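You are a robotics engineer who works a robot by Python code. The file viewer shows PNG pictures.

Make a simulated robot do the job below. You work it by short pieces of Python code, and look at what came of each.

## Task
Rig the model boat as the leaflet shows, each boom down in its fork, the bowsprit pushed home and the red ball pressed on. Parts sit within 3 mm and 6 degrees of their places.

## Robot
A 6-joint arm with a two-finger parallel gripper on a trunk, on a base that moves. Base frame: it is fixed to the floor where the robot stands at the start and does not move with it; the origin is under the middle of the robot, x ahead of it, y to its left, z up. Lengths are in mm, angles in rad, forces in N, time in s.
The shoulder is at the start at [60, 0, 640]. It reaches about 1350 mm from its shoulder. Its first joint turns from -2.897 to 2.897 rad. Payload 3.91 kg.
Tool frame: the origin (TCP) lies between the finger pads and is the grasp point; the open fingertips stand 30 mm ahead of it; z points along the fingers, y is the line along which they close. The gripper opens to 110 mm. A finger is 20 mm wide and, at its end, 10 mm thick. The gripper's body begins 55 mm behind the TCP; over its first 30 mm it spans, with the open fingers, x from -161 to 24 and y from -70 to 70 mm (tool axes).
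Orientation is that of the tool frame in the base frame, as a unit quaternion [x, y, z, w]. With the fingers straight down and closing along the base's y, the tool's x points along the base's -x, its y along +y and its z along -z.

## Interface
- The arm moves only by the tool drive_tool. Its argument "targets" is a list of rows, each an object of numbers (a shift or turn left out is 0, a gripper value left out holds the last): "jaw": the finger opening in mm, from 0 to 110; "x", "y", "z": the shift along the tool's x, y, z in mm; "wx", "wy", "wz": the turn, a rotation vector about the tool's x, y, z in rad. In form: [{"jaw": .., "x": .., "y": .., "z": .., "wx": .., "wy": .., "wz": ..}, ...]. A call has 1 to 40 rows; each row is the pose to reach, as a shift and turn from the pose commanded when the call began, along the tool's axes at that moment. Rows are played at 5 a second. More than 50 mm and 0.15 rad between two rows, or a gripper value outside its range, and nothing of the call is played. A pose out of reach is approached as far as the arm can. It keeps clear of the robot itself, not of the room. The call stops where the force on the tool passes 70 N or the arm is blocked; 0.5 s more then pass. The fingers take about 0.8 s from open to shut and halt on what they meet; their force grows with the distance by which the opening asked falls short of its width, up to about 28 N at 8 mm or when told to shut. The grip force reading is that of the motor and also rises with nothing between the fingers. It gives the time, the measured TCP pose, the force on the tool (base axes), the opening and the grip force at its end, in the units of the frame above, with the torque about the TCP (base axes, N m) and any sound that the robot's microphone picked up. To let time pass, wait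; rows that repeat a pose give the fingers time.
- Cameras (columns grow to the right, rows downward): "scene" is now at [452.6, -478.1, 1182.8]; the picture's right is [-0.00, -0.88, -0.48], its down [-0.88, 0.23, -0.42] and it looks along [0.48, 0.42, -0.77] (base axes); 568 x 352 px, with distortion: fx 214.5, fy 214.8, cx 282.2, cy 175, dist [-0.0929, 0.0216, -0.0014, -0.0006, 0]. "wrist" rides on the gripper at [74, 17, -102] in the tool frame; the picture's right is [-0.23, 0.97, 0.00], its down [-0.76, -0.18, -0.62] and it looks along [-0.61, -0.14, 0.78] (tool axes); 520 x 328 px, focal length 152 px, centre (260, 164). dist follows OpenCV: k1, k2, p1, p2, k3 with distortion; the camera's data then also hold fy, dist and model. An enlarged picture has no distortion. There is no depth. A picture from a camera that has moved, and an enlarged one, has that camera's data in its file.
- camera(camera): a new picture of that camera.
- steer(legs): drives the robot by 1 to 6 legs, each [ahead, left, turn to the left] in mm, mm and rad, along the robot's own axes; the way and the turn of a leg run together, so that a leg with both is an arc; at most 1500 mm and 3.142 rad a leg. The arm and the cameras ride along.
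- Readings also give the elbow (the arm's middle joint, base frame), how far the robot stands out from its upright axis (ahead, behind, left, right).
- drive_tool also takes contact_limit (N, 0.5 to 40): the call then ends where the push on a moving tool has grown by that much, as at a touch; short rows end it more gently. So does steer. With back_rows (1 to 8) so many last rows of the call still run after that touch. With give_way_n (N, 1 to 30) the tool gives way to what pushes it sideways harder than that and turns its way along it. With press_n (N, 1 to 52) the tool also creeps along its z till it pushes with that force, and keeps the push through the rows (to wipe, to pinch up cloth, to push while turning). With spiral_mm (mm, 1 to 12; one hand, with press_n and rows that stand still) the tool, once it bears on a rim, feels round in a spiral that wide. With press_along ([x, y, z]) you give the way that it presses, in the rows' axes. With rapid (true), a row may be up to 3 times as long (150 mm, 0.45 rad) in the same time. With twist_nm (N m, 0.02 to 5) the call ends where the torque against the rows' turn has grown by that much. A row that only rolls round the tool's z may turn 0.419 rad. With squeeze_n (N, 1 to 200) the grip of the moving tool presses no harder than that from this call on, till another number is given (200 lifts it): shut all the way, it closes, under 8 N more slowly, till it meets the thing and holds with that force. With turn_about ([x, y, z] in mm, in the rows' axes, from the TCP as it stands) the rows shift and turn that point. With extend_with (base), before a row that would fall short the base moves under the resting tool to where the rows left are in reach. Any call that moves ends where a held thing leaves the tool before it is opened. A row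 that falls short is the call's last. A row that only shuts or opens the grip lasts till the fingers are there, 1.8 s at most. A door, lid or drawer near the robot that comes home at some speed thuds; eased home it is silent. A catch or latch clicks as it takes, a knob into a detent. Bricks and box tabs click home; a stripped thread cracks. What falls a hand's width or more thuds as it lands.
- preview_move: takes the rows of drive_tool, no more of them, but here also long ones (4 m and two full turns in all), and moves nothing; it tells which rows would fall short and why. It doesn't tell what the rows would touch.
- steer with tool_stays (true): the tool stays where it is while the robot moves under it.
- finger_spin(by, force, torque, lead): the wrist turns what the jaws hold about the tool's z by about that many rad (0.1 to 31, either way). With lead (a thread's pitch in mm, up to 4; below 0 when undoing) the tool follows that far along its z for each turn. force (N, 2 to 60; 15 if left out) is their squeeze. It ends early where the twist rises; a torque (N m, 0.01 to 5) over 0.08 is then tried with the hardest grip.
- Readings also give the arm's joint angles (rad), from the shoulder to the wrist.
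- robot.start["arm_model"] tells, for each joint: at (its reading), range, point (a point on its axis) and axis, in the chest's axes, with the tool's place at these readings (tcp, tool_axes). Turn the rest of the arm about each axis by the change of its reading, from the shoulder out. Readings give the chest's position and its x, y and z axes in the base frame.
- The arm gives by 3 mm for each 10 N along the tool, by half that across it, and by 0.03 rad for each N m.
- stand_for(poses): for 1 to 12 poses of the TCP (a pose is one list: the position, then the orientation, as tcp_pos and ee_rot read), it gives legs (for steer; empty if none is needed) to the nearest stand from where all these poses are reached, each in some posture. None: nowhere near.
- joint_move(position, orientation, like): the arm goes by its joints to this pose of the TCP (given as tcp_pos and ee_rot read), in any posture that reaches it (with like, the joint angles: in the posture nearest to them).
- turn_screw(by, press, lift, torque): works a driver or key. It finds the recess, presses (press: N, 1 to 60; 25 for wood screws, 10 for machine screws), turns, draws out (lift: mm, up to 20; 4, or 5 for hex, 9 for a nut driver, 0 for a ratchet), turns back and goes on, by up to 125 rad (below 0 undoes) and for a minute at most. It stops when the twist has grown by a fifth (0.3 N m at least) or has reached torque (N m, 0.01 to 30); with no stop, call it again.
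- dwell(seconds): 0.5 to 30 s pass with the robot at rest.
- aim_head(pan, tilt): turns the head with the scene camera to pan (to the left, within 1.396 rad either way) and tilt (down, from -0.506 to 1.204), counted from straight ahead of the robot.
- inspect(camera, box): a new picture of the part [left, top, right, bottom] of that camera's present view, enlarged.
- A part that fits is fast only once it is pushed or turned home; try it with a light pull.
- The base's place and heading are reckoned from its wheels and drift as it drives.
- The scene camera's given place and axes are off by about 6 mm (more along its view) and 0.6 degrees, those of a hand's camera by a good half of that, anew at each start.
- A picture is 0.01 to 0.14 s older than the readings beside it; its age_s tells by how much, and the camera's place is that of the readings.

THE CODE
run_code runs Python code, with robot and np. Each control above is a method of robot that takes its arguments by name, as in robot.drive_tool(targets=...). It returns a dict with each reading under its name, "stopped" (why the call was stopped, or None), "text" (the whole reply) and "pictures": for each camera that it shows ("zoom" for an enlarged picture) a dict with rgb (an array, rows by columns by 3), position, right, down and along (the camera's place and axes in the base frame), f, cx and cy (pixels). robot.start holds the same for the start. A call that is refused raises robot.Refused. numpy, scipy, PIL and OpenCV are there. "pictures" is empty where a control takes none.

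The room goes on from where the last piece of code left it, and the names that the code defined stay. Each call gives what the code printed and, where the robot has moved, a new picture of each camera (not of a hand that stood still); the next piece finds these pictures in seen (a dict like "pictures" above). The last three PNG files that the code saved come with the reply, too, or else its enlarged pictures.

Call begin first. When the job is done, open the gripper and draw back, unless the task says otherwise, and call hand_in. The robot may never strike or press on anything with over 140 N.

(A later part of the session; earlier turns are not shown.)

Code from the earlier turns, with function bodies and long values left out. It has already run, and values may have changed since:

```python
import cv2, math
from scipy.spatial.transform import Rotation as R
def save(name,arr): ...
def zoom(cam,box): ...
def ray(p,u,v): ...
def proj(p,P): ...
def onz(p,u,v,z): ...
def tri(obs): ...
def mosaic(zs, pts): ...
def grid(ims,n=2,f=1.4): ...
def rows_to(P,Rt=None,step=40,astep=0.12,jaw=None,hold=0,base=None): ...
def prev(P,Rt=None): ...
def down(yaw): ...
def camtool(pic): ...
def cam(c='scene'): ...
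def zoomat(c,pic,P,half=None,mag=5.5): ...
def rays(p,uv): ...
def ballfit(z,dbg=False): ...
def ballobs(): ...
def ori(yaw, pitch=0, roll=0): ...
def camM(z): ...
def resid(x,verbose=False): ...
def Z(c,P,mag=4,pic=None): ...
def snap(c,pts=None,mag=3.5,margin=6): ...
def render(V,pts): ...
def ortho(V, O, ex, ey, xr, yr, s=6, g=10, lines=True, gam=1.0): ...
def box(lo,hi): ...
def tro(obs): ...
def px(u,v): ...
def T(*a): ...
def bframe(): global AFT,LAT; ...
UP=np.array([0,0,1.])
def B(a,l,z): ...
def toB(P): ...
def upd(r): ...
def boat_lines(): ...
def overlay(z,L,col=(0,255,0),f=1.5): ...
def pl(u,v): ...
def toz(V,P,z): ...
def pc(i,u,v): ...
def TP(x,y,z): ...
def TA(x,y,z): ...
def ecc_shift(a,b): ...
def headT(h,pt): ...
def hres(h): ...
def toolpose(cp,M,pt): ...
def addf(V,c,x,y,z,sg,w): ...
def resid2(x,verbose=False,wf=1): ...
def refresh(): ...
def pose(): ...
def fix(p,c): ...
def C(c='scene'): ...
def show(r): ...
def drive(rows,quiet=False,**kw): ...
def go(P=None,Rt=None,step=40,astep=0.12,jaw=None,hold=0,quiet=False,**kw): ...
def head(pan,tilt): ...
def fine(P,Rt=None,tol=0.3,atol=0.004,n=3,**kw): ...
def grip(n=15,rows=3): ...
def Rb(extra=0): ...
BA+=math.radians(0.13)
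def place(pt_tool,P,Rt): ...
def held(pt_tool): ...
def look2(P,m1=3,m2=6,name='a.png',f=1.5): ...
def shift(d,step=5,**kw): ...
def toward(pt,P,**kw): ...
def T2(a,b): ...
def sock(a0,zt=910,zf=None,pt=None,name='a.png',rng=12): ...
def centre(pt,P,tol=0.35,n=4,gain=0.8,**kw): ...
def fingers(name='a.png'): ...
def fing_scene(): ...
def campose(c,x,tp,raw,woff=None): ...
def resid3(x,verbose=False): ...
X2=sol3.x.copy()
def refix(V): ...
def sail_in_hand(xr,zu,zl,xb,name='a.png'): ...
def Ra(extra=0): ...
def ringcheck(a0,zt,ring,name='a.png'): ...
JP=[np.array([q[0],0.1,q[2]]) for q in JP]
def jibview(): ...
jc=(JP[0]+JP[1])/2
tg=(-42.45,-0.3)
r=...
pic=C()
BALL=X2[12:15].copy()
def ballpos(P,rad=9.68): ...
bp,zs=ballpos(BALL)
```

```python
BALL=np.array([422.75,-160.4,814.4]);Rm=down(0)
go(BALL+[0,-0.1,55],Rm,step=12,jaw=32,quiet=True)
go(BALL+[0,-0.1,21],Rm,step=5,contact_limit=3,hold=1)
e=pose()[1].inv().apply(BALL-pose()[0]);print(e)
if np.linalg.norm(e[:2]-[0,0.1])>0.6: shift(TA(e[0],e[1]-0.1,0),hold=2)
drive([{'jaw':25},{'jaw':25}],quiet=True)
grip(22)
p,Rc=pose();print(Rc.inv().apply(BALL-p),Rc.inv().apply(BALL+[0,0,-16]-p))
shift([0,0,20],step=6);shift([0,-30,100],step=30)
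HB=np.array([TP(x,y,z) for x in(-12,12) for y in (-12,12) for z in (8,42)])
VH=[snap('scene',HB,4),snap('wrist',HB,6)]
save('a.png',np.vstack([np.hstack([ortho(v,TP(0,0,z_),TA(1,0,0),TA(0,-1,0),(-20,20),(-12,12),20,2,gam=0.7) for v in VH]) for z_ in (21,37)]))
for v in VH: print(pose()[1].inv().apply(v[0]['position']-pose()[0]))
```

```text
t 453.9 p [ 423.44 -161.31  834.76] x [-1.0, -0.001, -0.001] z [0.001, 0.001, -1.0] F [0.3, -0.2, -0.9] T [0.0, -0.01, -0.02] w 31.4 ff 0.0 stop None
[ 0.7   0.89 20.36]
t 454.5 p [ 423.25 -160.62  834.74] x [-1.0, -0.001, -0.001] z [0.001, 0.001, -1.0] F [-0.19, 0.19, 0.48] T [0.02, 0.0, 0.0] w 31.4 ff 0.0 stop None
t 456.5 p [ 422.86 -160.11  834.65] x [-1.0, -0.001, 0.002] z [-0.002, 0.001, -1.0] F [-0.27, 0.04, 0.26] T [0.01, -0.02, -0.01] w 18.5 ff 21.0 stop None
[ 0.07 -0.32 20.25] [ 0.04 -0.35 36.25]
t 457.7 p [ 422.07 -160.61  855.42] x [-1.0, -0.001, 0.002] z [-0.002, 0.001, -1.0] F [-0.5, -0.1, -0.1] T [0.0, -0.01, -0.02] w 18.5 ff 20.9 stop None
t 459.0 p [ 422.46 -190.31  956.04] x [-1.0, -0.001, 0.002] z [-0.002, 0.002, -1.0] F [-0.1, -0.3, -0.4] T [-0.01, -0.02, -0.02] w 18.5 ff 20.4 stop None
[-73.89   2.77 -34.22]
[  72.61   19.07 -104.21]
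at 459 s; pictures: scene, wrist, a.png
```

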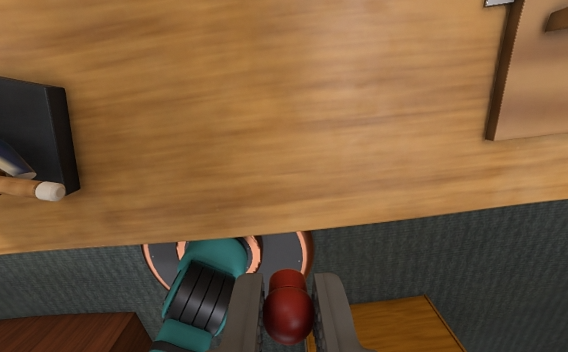

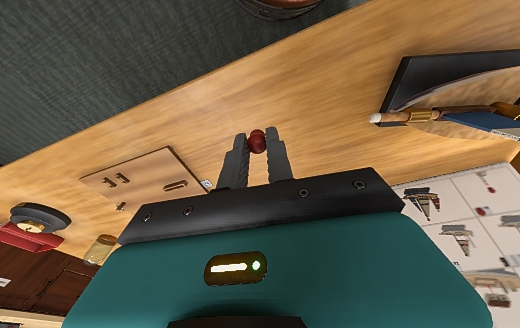

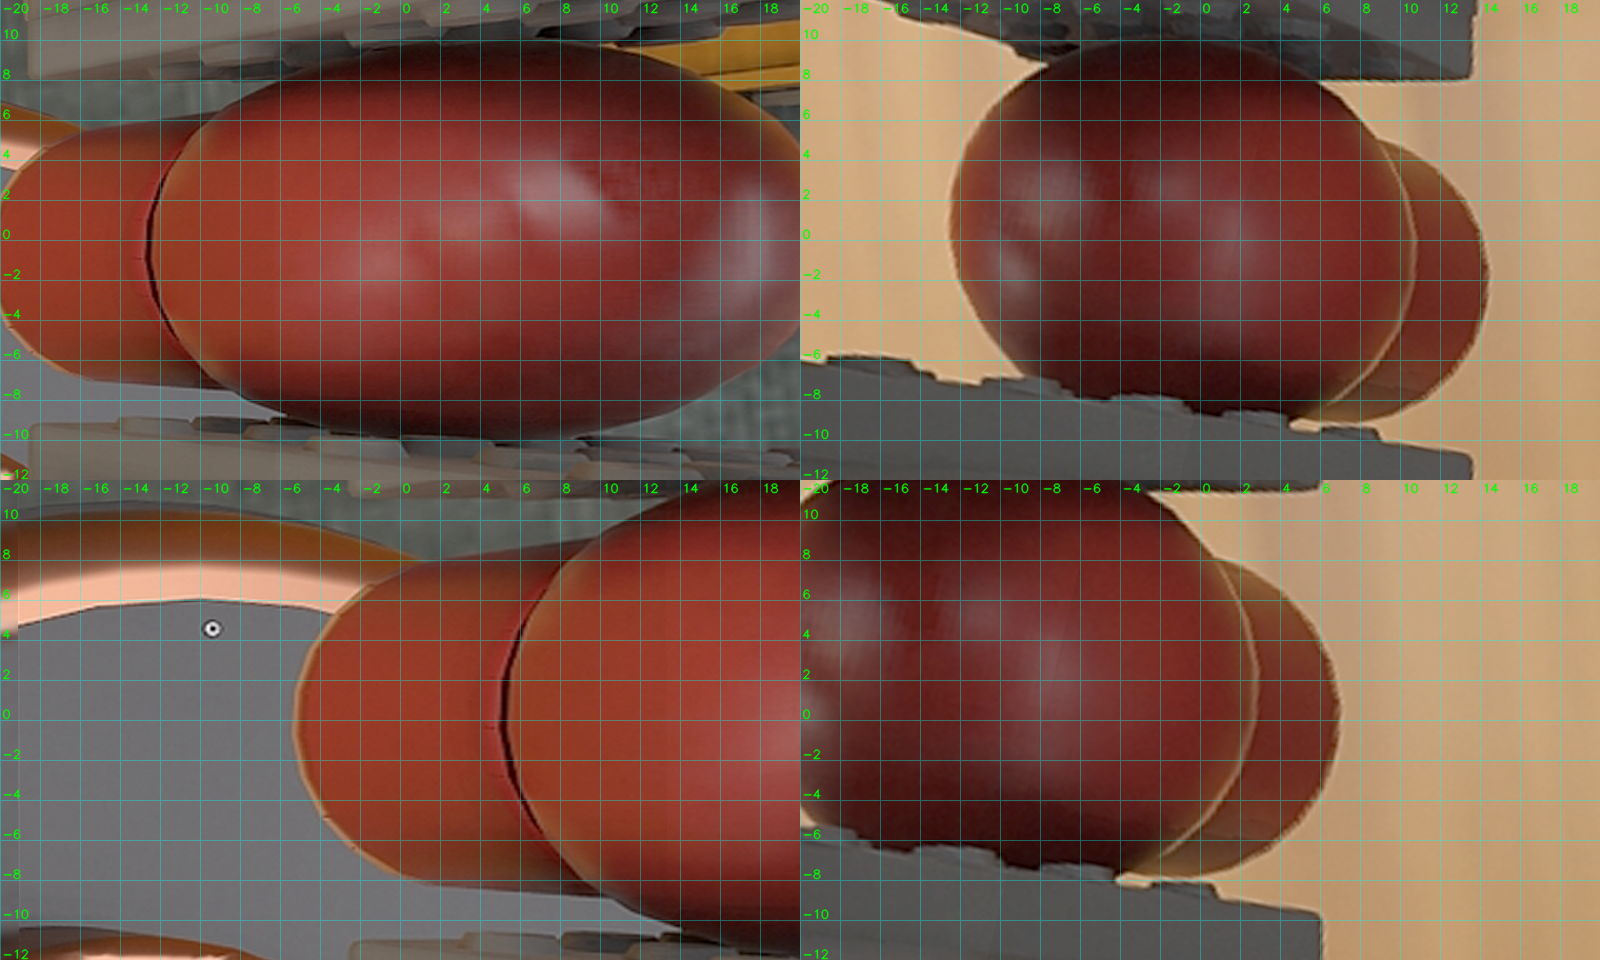

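```python
bb=[0.3,0.07,35.6];Rm=down(-math.degrees(BA))
go([430,-190,1210],Rm,step=35,quiet=True)
go(place(bb,B(0,0,1175),Rm),Rm,step=30)
TB=box(B(-12,12,1120),B(12,-12,1135))
Vt=[snap('scene',TB,6),snap('wrist',TB,6)]
save('a.png',np.hstack([ortho(v,B(0,0,1132.4),AFT,LAT,(-12,12),(-12,12),25,2) for v in Vt]))
for v in Vt: print(toB(v[0]['position']))
```

```text
t 463.7 p [ 469.11   82.3  1210.53] x [-0.985, 0.171, -0.004] z [0.003, -0.003, -1.0] F [-0.7, -0.8, -0.2] T [0.0, 0.0, -0.02] w 18.5 ff 20.6 stop None
[   2.8   -72.21 1245.01]
[  19.39   74.43 1314.42]
at 464 s; pictures: scene, wrist, a.png
```

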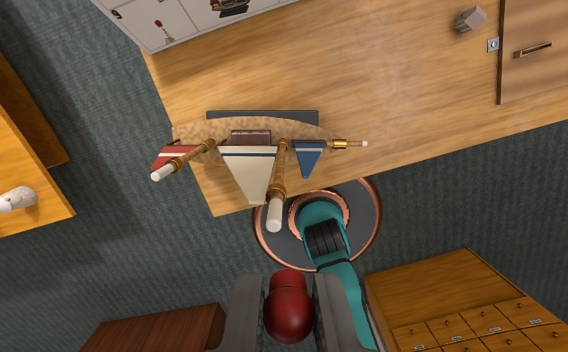

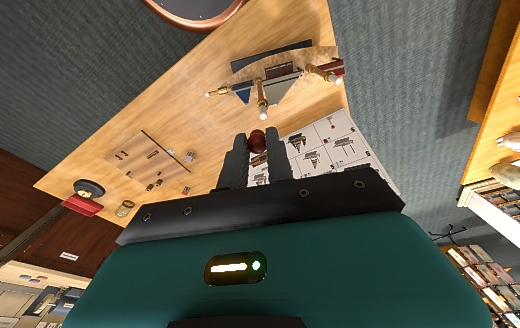

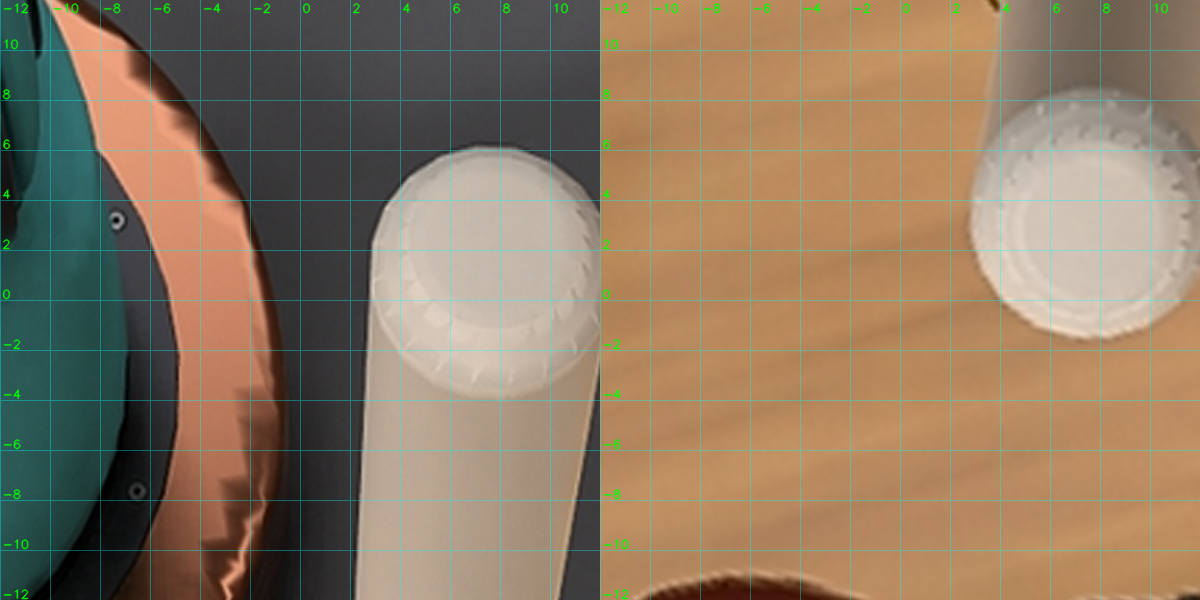

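```python
DB=box(B(-110,25,882),B(135,-25,925))
Vd=[snap('scene',DB,5),snap('wrist',DB,6)]
Vz=[snap('scene',box(B(110,12,1040),B(140,-12,1055)),6),snap('wrist',box(B(110,12,1040),B(140,-12,1055)),6)]
save('a.png',np.vstack([ortho(v,B(0,0,z_),AFT,LAT,(-115,140),(-25,25),7,10) for z_ in (894.8,921.5) for v in Vd]))
save('b.png',np.hstack([ortho(v,B(123.7,0,1052.1),AFT,LAT,(-14,14),(-12,12),22,2) for v in Vz]))
```

```text
at 464 s; pictures: a.png, b.png
```

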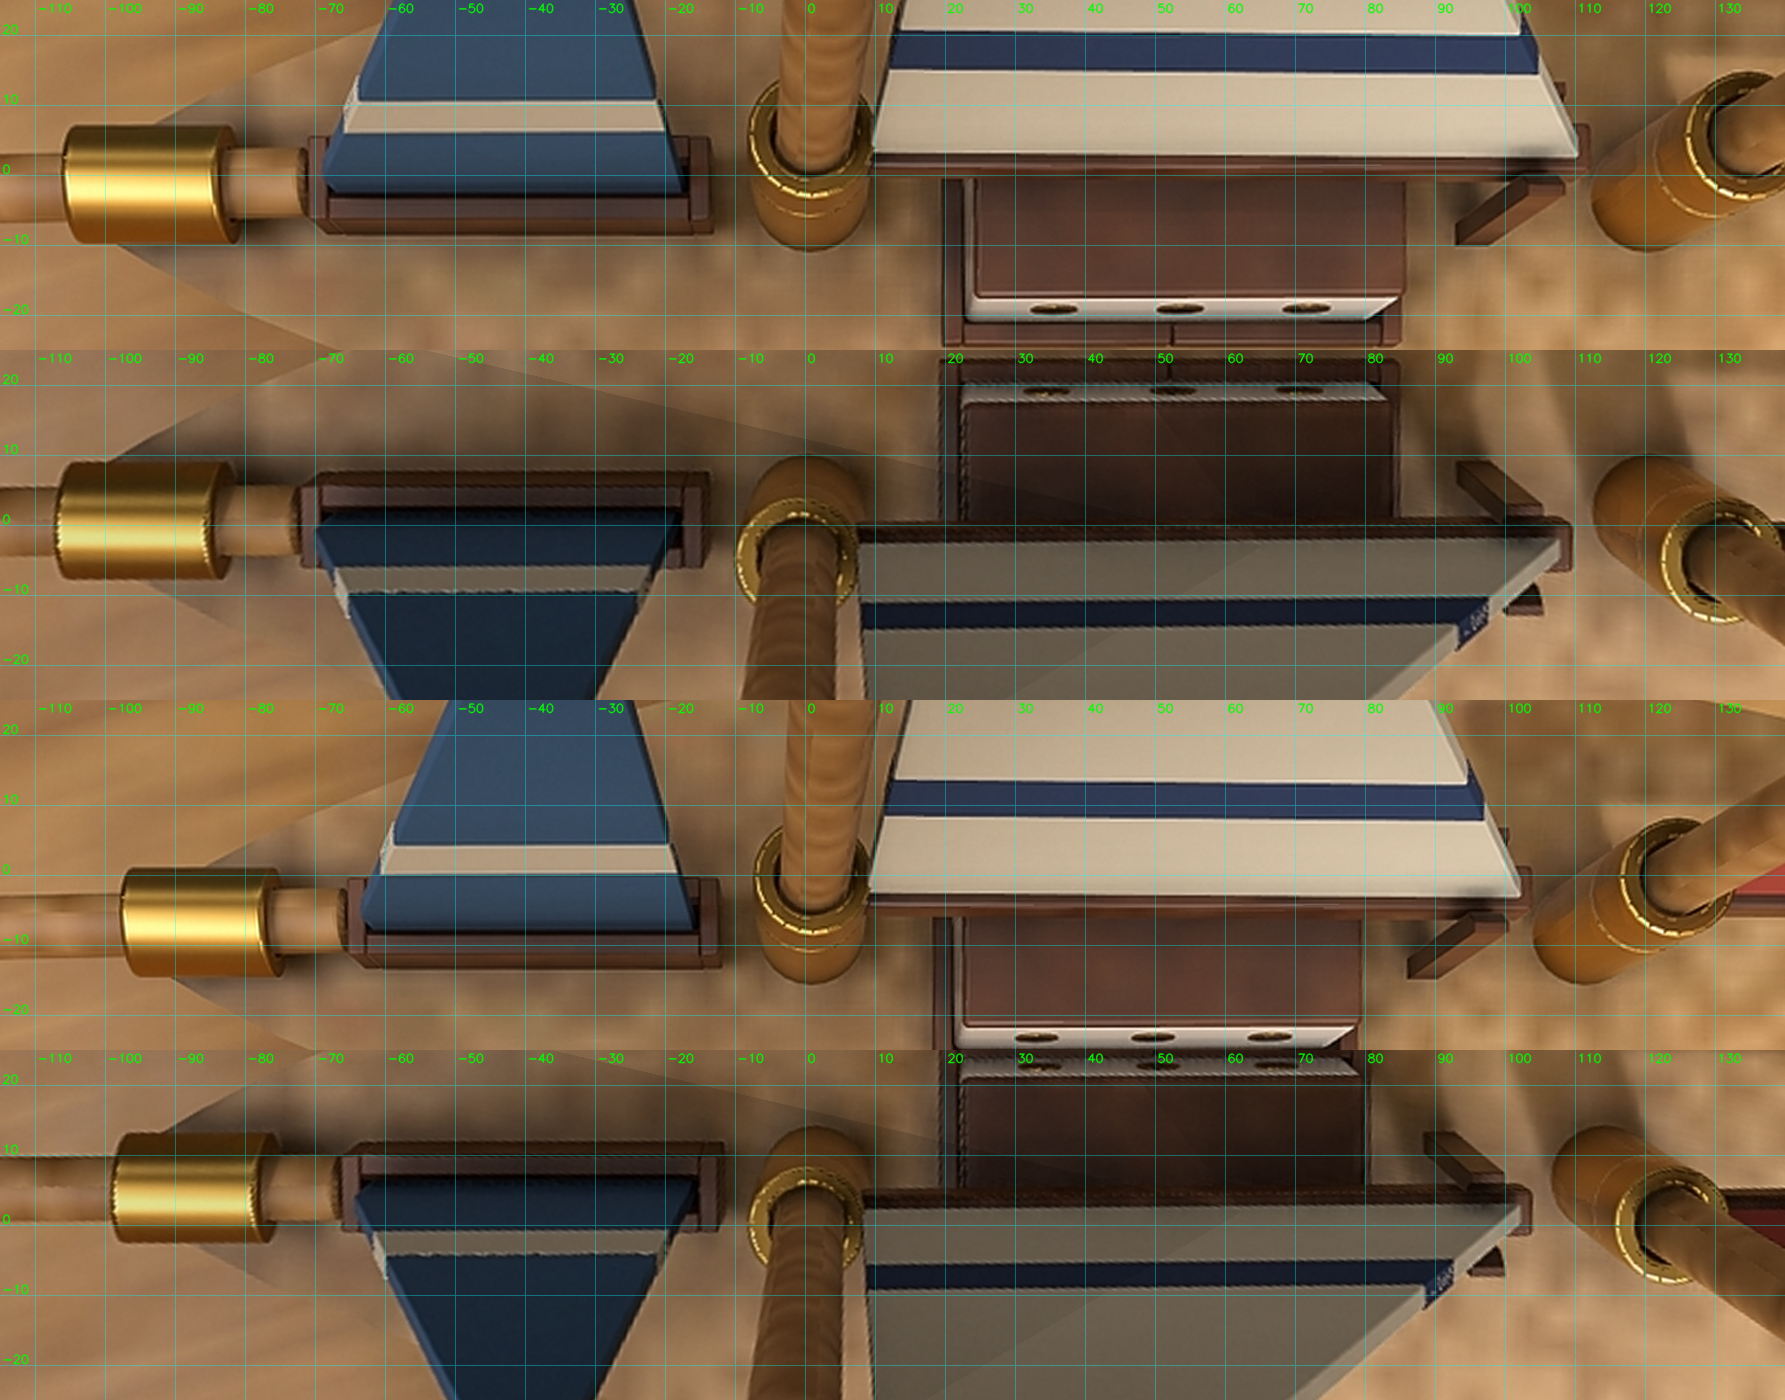

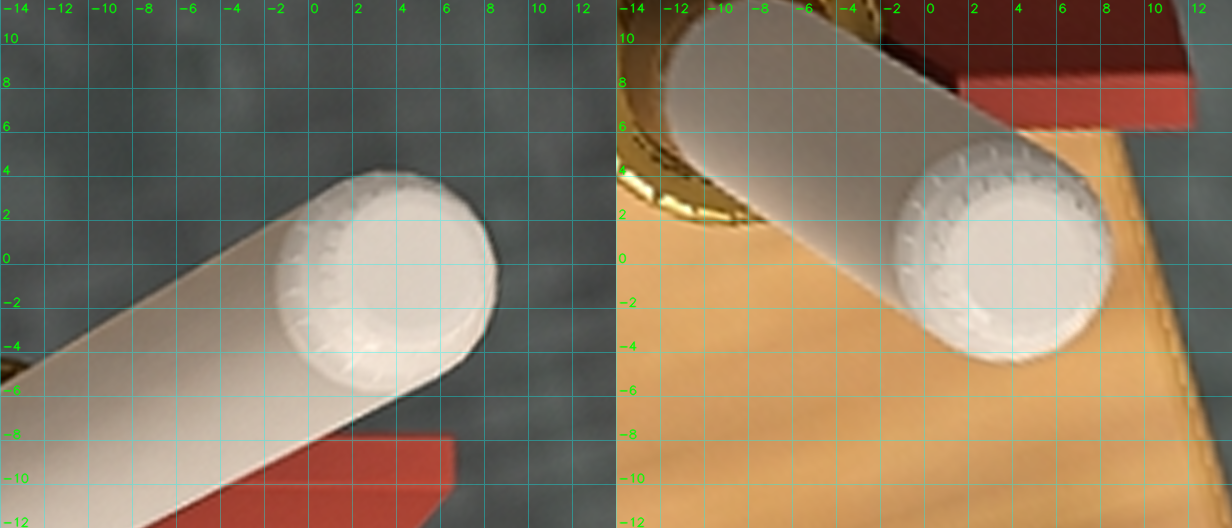

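```python
MTOP=B(7.7,2.65,1132.1);ax=MTOP-B(0.5,-0.3,896);ax/=np.linalg.norm(ax)
Rk=R.from_rotvec(np.cross(UP,ax))*down(-math.degrees(BA))
go(place(bb,MTOP+ax*14,Rk),Rk,step=8,hold=1)
go(place(bb,MTOP+ax*5,Rk),Rk,step=3,hold=1,contact_limit=2.5)
centre(bb,MTOP+ax*3,tol=0.3)
print(held(bb),toB(MTOP+ax*3))
def tipview():
    bx=box(B(-5,15,1115),B(20,-10,1150))
    V=[snap('scene',bx,5),snap('wrist',bx,6)]
    save('a.png',np.hstack([ortho(v,B(0,2.65,0),AFT,UP,(-8,24),(1112,1156),18,2,gam=0.8) for v in V]));return V
Vt=tipview()
```

```text
t 465.0 p [ 469.7    91.75 1181.36] x [-0.986, 0.167, -0.009] z [0.004, -0.025, -1.0] F [-0.2, -0.7, -0.3] T [0.0, 0.01, -0.02] w 18.5 ff 20.7 stop None
t 466.0 p [ 469.81   91.58 1172.97] x [-0.986, 0.167, -0.007] z [0.002, -0.034, -0.999] F [-0.9, 0.4, 0.0] T [0.01, -0.01, 0.0] w 18.5 ff 20.8 stop None
  [   7.46    3.35 1135.54]
  [   7.85    2.22 1135.47]
  [   7.85    2.22 1135.46]
  [   8.2     3.18 1134.45]
[   8.2     3.18 1134.45] [   7.79    2.69 1135.1 ]
at 469 s; pictures: scene, wrist, a.png
```

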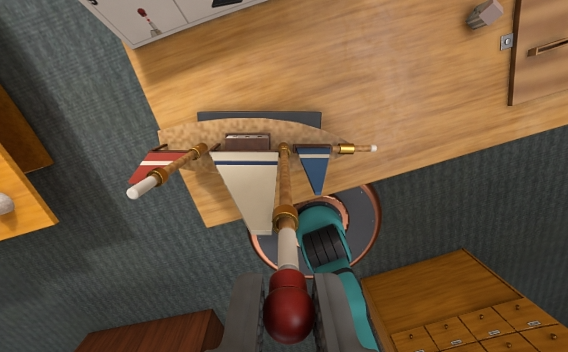

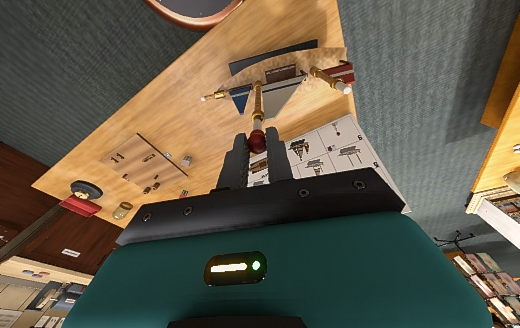

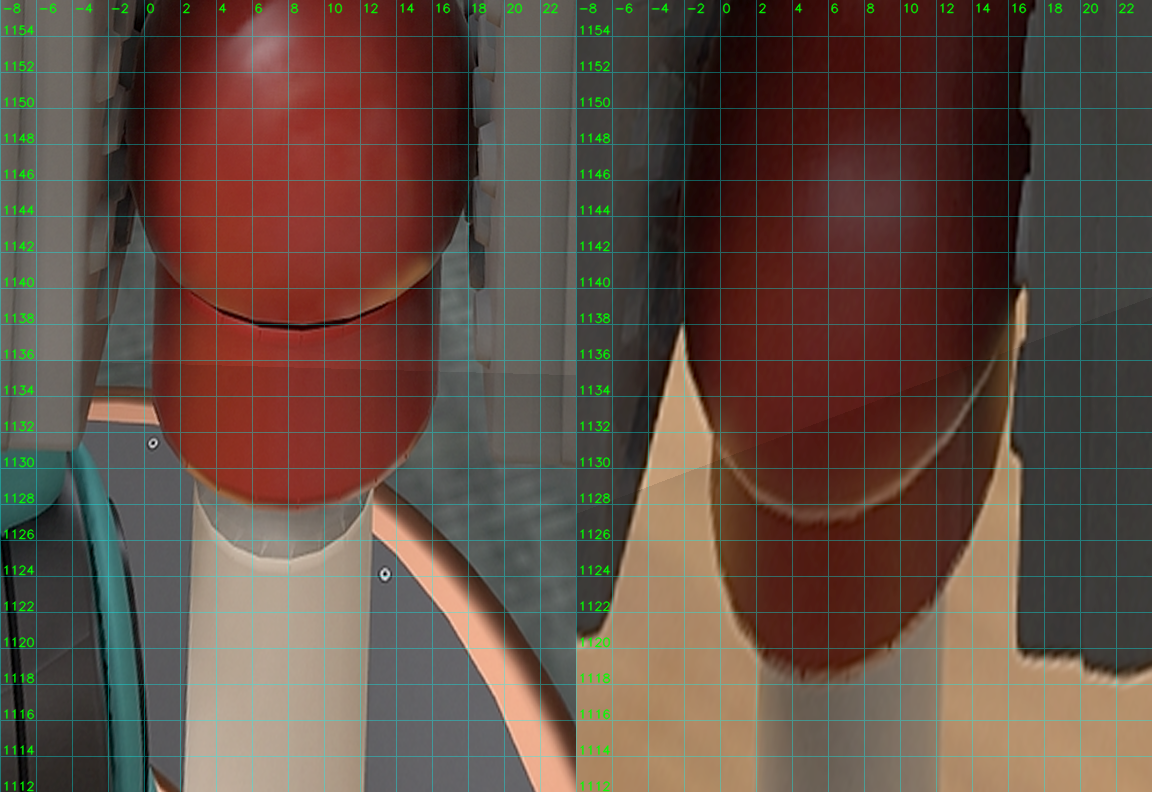

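```python
def depth(): return float((MTOP-TP(*bb))@ax)
r=shift(-0.4*AFT-0.35*LAT-ax*0.8,step=1,contact_limit=2.5,hold=1);print(held(bb),depth())
r=shift(-ax*15,step=0.6,contact_limit=3,hold=1);print(held(bb),depth())
Vt=tipview()
```

```text
t 469.3 p [ 469.02   91.08 1170.05] x [-0.986, 0.167, -0.008] z [0.002, -0.034, -0.999] F [-0.5, 0.4, 1.1] T [0.02, 0.03, 0.0] w 18.5 ff 21.6 stop None
[   7.51    3.07 1134.47] -2.363618462461689
t 475.0 p [ 469.42   90.69 1157.15] x [-0.986, 0.167, -0.008] z [0.002, -0.034, -0.999] F [0.2, 0.1, 1.1] T [-0.01, 0.01, 0.0] w 18.5 ff 20.9 stop stopped in row 26: the force on the tool changed by as much as was asked; the commanded pose now lies on the row's line, as far along as the tool got
[   7.18    2.61 1121.56] 10.545820911329942
at 475 s; pictures: scene, wrist, a.png
```

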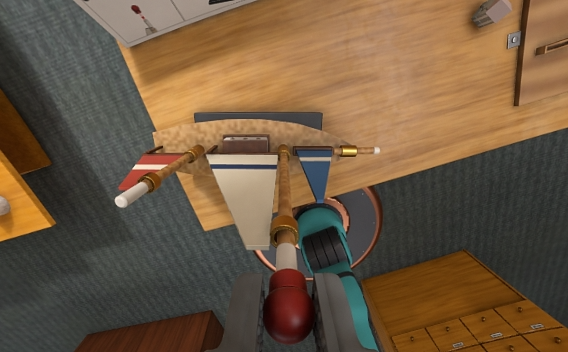

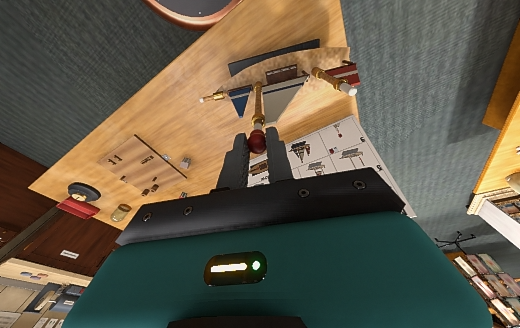

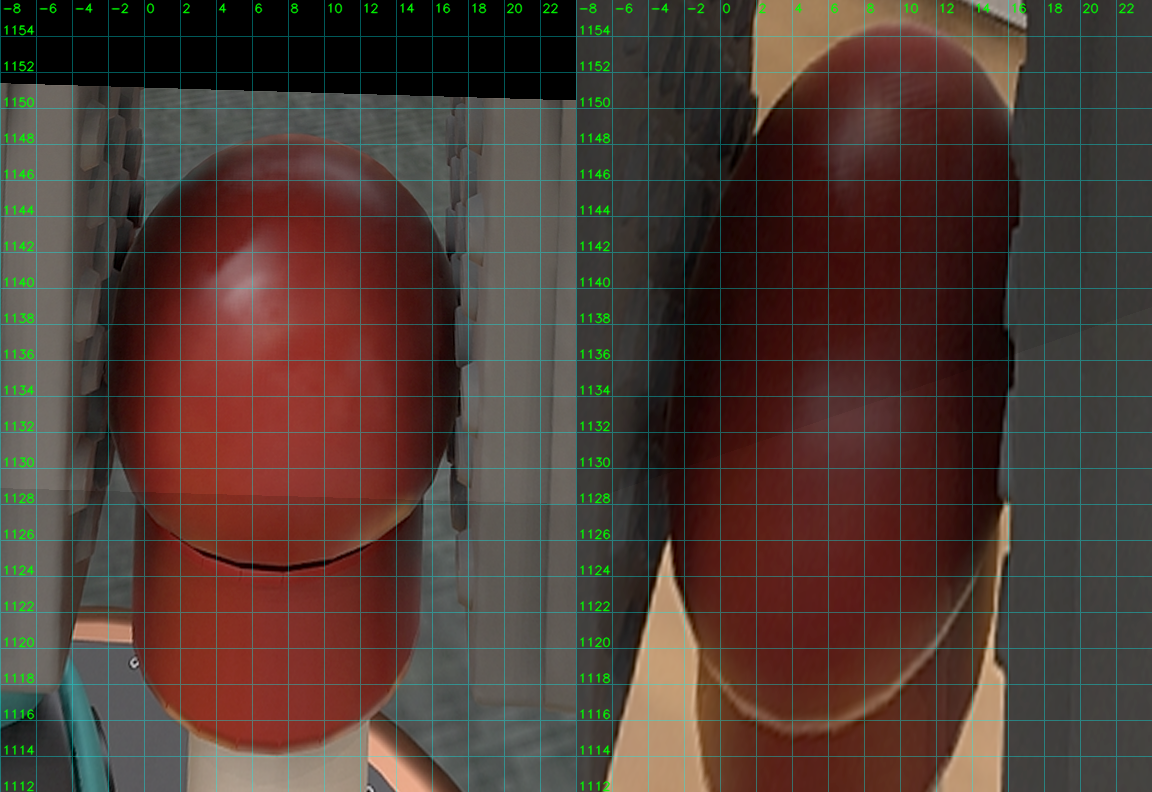

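```python
grip(28)
r=shift(-ax*8,step=0.5,contact_limit=15,hold=1);print(held(bb),depth());print(r['text'])
Vt=tipview()
```

```text
t 475.6 p [ 469.42   90.68 1157.25] x [-0.986, 0.167, -0.008] z [0.002, -0.034, -0.999] F [0.29, 0.16, 0.63] T [0.04, -0.01, -0.03] w 18.5 ff 21.6 stop None
>> heard: snap
t 479.3 p [ 469.76   90.3  1154.85] x [-0.986, 0.167, -0.009] z [0.003, -0.033, -0.999] F [-0.1, 0.4, 14.2] T [-0.01, 0.0, -0.01] w 18.6 ff 20.8 stop None
[   6.88    2.15 1119.26] 12.862437957039042
t: 479.3
tcp_pos: [470.0, 90.3, 1155.4]
ee_rot: [0.084, 0.996, -0.017, 0.003]
wrist_force: [-0.1, 0.4, 14.2]
wrist_torque: [-0.01, 0.0, -0.01]
grip_width: 18.6
finger_force: 20.8
joint angles: [-0.234, -0.269, 0.0, 1.672, -0.033, 1.74, 0.396]
elbow: [-50.3, -26.6, 1225.4]
joints allow a turn about the tool's z of: [2.618, -3.316]
robot x, y, heading: [-2.3, 0.4, 0.001]
stands out: [589.0, 305.0, 305.0, 305.0]
chest position: [60.3, -1.0, 639.1]
chest axes: [[1.0, 0.0, -0.001], [0.0, 1.0, -0.0001], [0.001, 0.0001, 1.0]]
head pan, tilt: [0.0, 0.351]
heard: snap
at 479 s; pictures: scene, wrist, a.png
```

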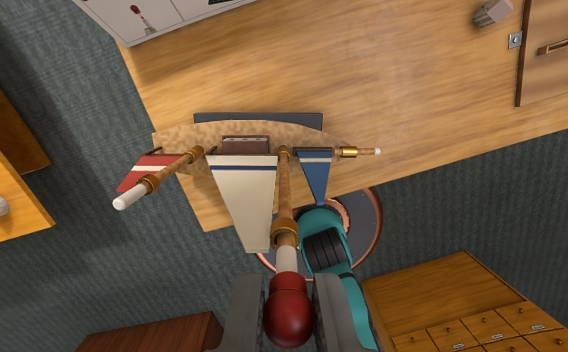

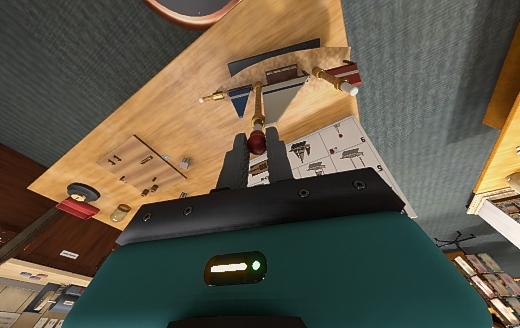

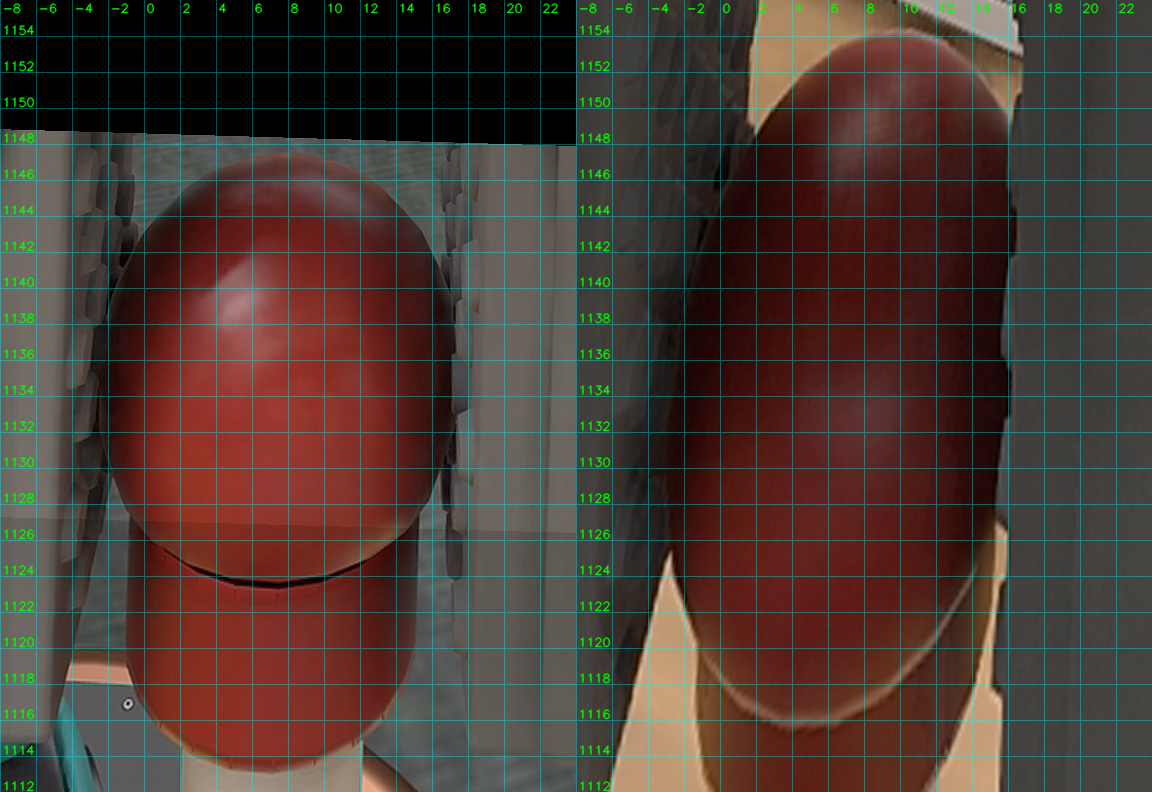

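```python
r=shift(ax*4,step=1,hold=3);print(held(bb))
if r['mean force'][2]>2.5: r=shift(ax*(r['mean force'][2]-1.5)*0.3,step=1,hold=3);print(held(bb))
z_=TP(*bb)[2]
r=go(place(bb,B(0.5,-0.3,z_),Rm),Rm,step=0.8,contact_limit=2.5,hold=3);print(held(bb))
```

```text
t 480.9 p [ 469.84   90.39 1155.21] x [-0.986, 0.167, -0.008] z [0.003, -0.034, -0.999] F [0.19, 0.29, 6.28] T [0.0, 0.0, 0.03] w 18.3 ff 20.4 stop None
[   6.96    2.12 1119.62]
t 482.0 p [ 469.83   90.68 1155.52] x [-0.986, 0.167, -0.008] z [0.002, -0.034, -0.999] F [-0.09, -0.24, 3.43] T [0.01, -0.01, 0.02] w 18.3 ff 20.7 stop None
[   7.23    2.19 1119.94]
t 483.7 p [ 470.05   87.55 1155.8 ] x [-0.986, 0.167, -0.007] z [0.003, -0.024, -1.0] F [-0.2, 0.6, 2.7] T [0.01, 0.0, -0.01] w 18.3 ff 20.6 stop stopped in row 6: the force on the tool changed by as much as was asked; the commanded pose now lies on the row's line, as far along as the tool got
[   4.53    1.48 1120.21]
at 484 s; pictures: scene, wrist
```

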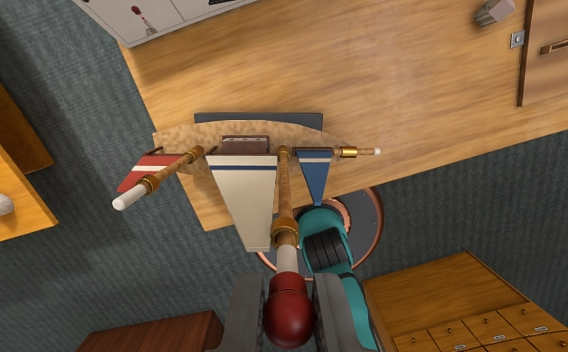

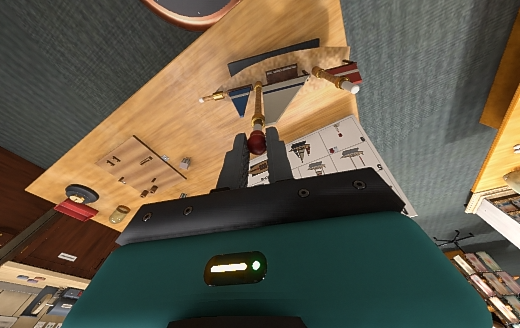

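```python
r=shift(UP*1.0,step=1,hold=3);print(held(bb))
z_=TP(*bb)[2]
r=go(place(bb,B(0.5,-0.3,z_),Rm),Rm,step=0.6,contact_limit=3,hold=3);print(held(bb))
r=upd(robot.dwell(seconds=1));print(r.get('mean force'),r['wrist_force'])
Vd=[snap('scene',DB,5),snap('wrist',DB,6)]
save('a.png',np.vstack([ortho(v,B(0,0,z_),AFT,LAT,(-115,140),(-25,25),7,10) for z_ in (894.8,) for v in Vd]))
```

```text
t 484.8 p [ 470.14   87.98 1155.9 ] x [-0.986, 0.167, -0.007] z [0.003, -0.025, -1.0] F [-0.21, -0.02, 0.8] T [-0.01, 0.02, 0.02] w 18.3 ff 20.7 stop None
[   4.95    1.46 1120.3 ]
t 487.6 p [ 471.53   82.   1155.85] x [-0.985, 0.174, -0.002] z [0.002, 0.002, -1.0] F [-0.2, 0.18, 2.7] T [-0.09, 0.04, 0.0] w 18.3 ff 21.1 stop None
[   0.24   -0.74 1120.25]
[0.08, 0.04, 2.89] [-0.6, 0.3, 3.5]
at 489 s; pictures: scene, wrist, a.png
```

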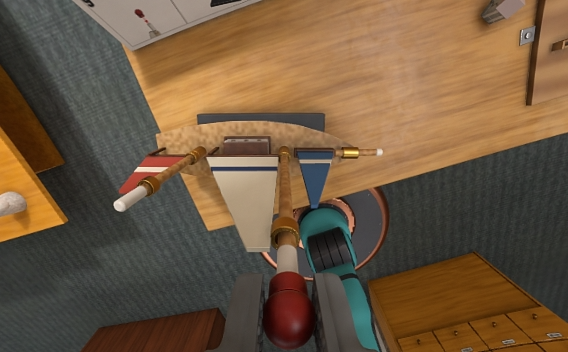

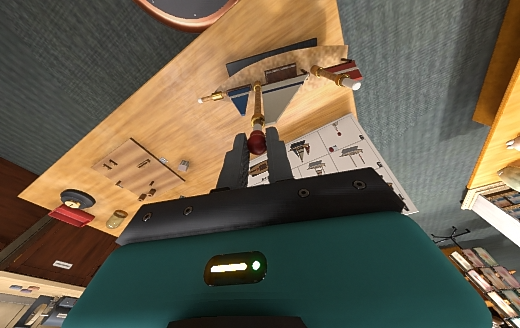

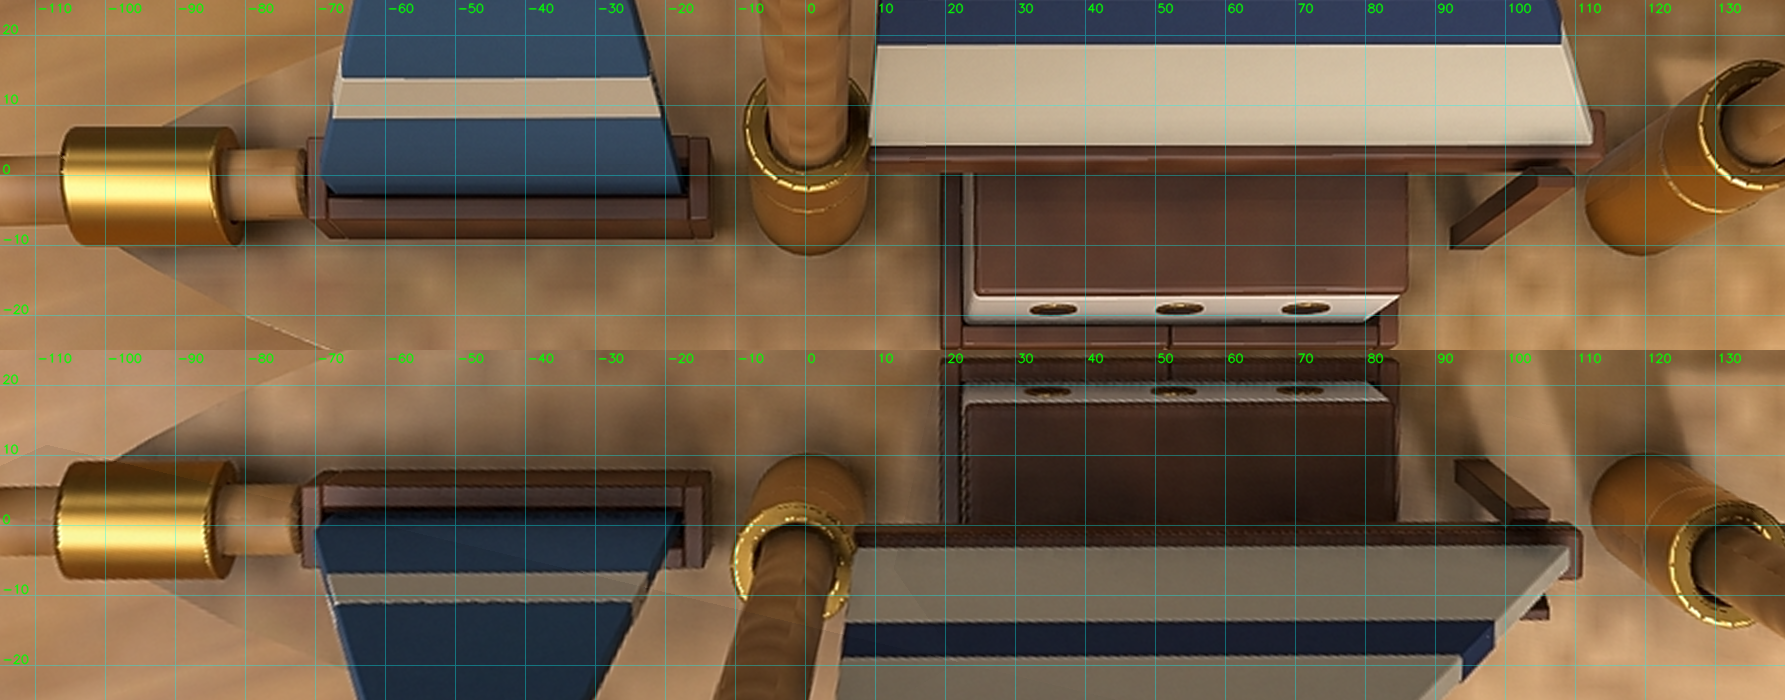

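```python
drive([{'jaw':22},{'jaw':28},{'jaw':36},{'jaw':46},{'jaw':46}])
shift([0,0,60],step=10)
upd(robot.dwell(seconds=2))
bp,zs=ballpos(B(3,0,1136));print(toB(bp[0]),bp[1]);save('a.png',grid(zs,2,1.4))
```

```text
t 490.2 p [ 470.93   82.22 1155.65] x [-0.985, 0.174, 0.001] z [-0.0, 0.001, -1.0] F [-0.07, 0.01, 0.39] T [-0.02, 0.0, 0.02] w 46.2 ff 0.1 stop None
t 491.9 p [ 471.35   81.84 1215.51] x [-0.985, 0.174, 0.0] z [0.0, 0.001, -1.0] F [-0.8, -0.3, 0.2] T [0.0, 0.0, 0.02] w 46.2 ff 0.0 stop None
scene [ 470.47   89.75 1138.72] 0.63
wrist [ 470.08   89.57 1136.71] 0.74
[   7.47    2.11 1137.69] [0.11, 0.11]
at 494 s; pictures: scene, wrist, a.png
```

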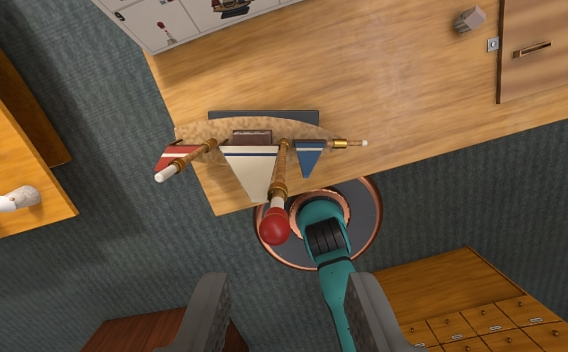

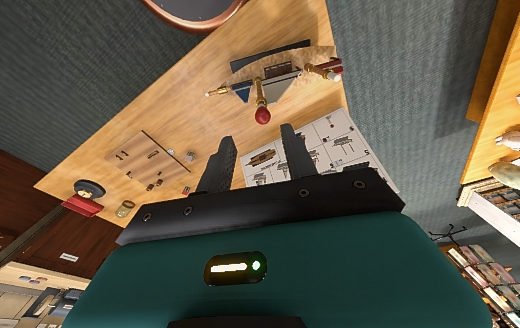

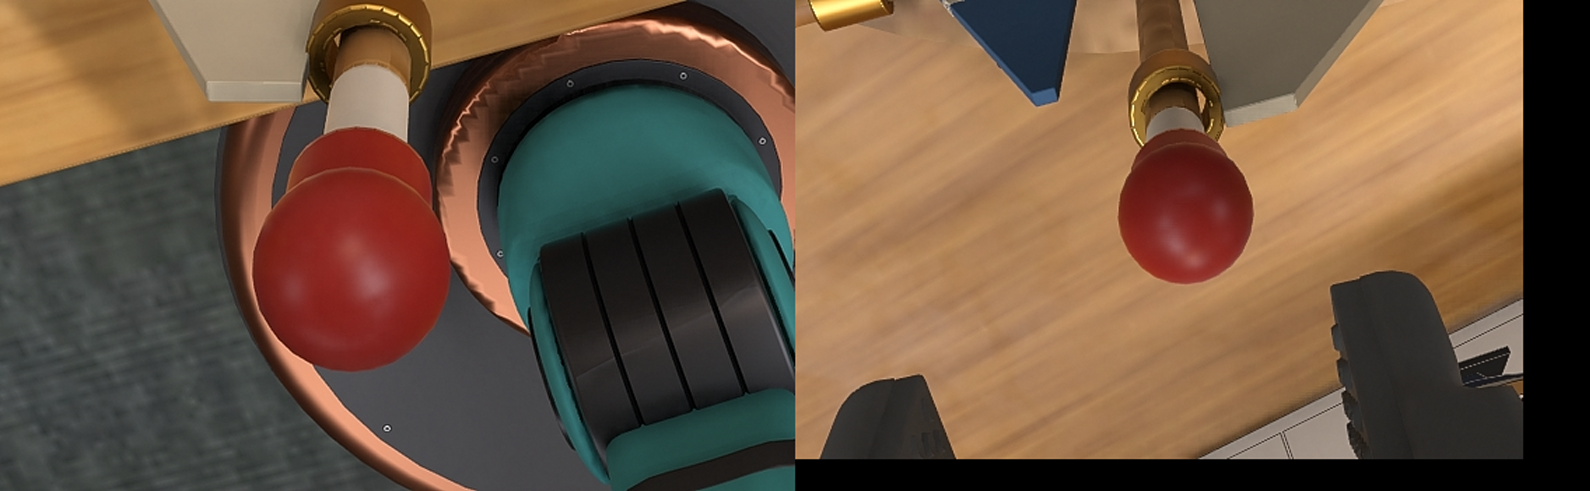

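```python
go(B(-200,0,1215),Rm,step=35,quiet=True)
go(B(-200,0,960),Rm,step=30,quiet=True)
drive([{'jaw':0}]*3,squeeze_n=20,quiet=True)
go(B(-170,-0.7,909),Rm,step=10,contact_limit=3)
SB2=box(B(-150,12,880),B(-60,-12,900))
def spritview(name='a.png'):
    V=[snap('scene',SB2,4),snap('wrist',SB2,6)]
    save(name,np.vstack([ortho(v,B(0,0,889),AFT,LAT,(-160,-60),(-12,12),16,5) for v in V]));return V
V0=spritview()
```

```text
t 502.7 p [441.85 -86.18 910.17] x [-0.985, 0.175, -0.003] z [0.003, -0.002, -1.0] F [0.2, 0.2, 0.0] T [0.04, 0.04, -0.01] w 0.0 ff 11.6 stop None
at 503 s; pictures: scene, wrist, a.png
```

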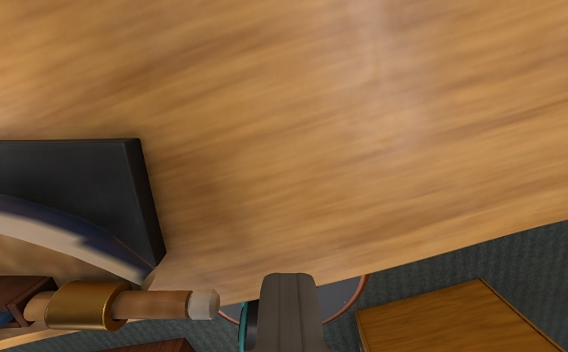

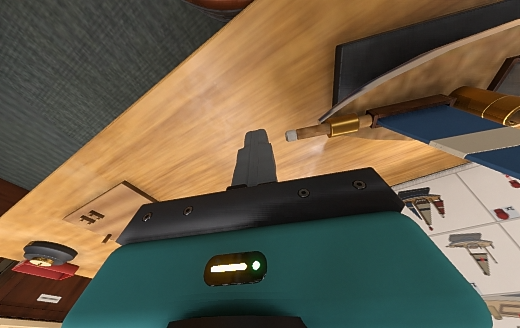

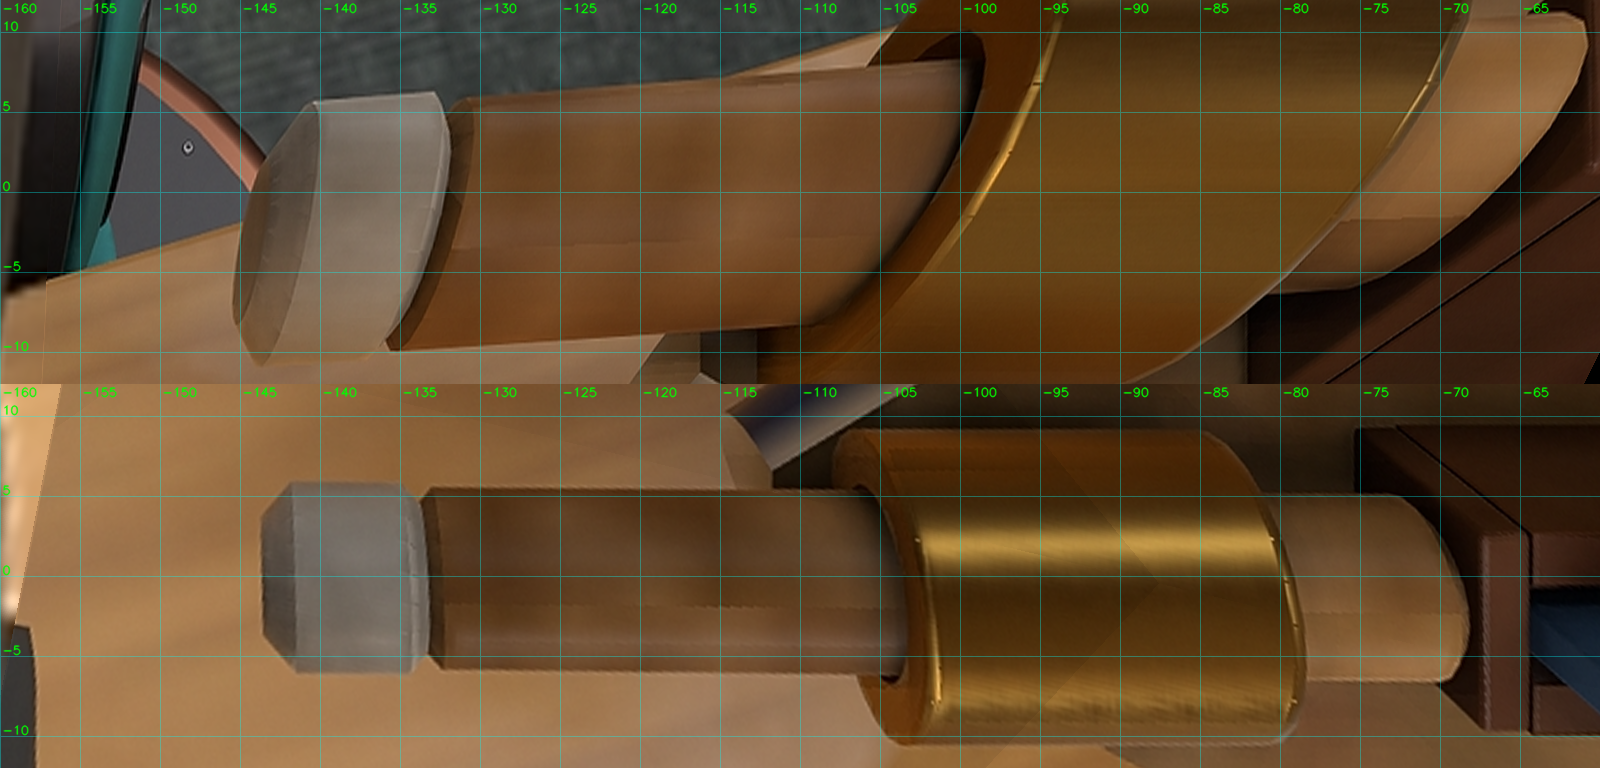

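```python
r=go(B(-155.5,-0.7,909.5),None,step=2,contact_limit=2.5,hold=1);print(toB(pose()[0]))
a0=None
for i in range(10):
    r=shift(AFT*0.8,step=0.4,hold=3,quiet=True)
    F=np.array(r['mean force']);pb=toB(pose()[0]);print(i,pb,'push',round(-F@AFT,2),F)
    if 'heard' in r['text'] or -F@AFT>14 or pb[0]>-151.0: break
V1=spritview()
```

```text
t 504.6 p [444.66 -71.61 909.23] x [-0.985, 0.174, -0.004] z [0.003, -0.002, -1.0] F [0.0, 0.3, 0.3] T [0.0, -0.01, -0.03] w 0.0 ff 12.8 stop None
[-155.86   -0.6   909.23]
0 [-154.82   -0.42  908.24] push 0.08 [-0.06 -0.07 -0.03]
1 [-153.71   -0.34  908.34] push -0.15 [-0.22  0.19 -0.34]
2 [-153.63   -0.22  909.34] push 0.16 [ 0.21 -0.2   0.05]
3 [-152.97   -0.1   909.44] push 1.84 [-0.32 -1.81 -0.24]
4 [-152.77   -0.08  909.11] push 3.83 [-1.08 -3.7   1.28]
5 [-152.51   -0.02  909.33] push 6.5 [-0.98 -6.43  0.46]
6 [-152.47   -0.56  909.15] push 7.62 [-3.37 -7.15  2.62]
7 [-152.17   -0.63  909.4 ] push 10.38 [ -2.6  -10.08   0.81]
8 [-150.64   -0.68  909.37] push 10.35 [ -2.11 -10.14   1.66]
at 515 s; pictures: scene, wrist, a.png
```

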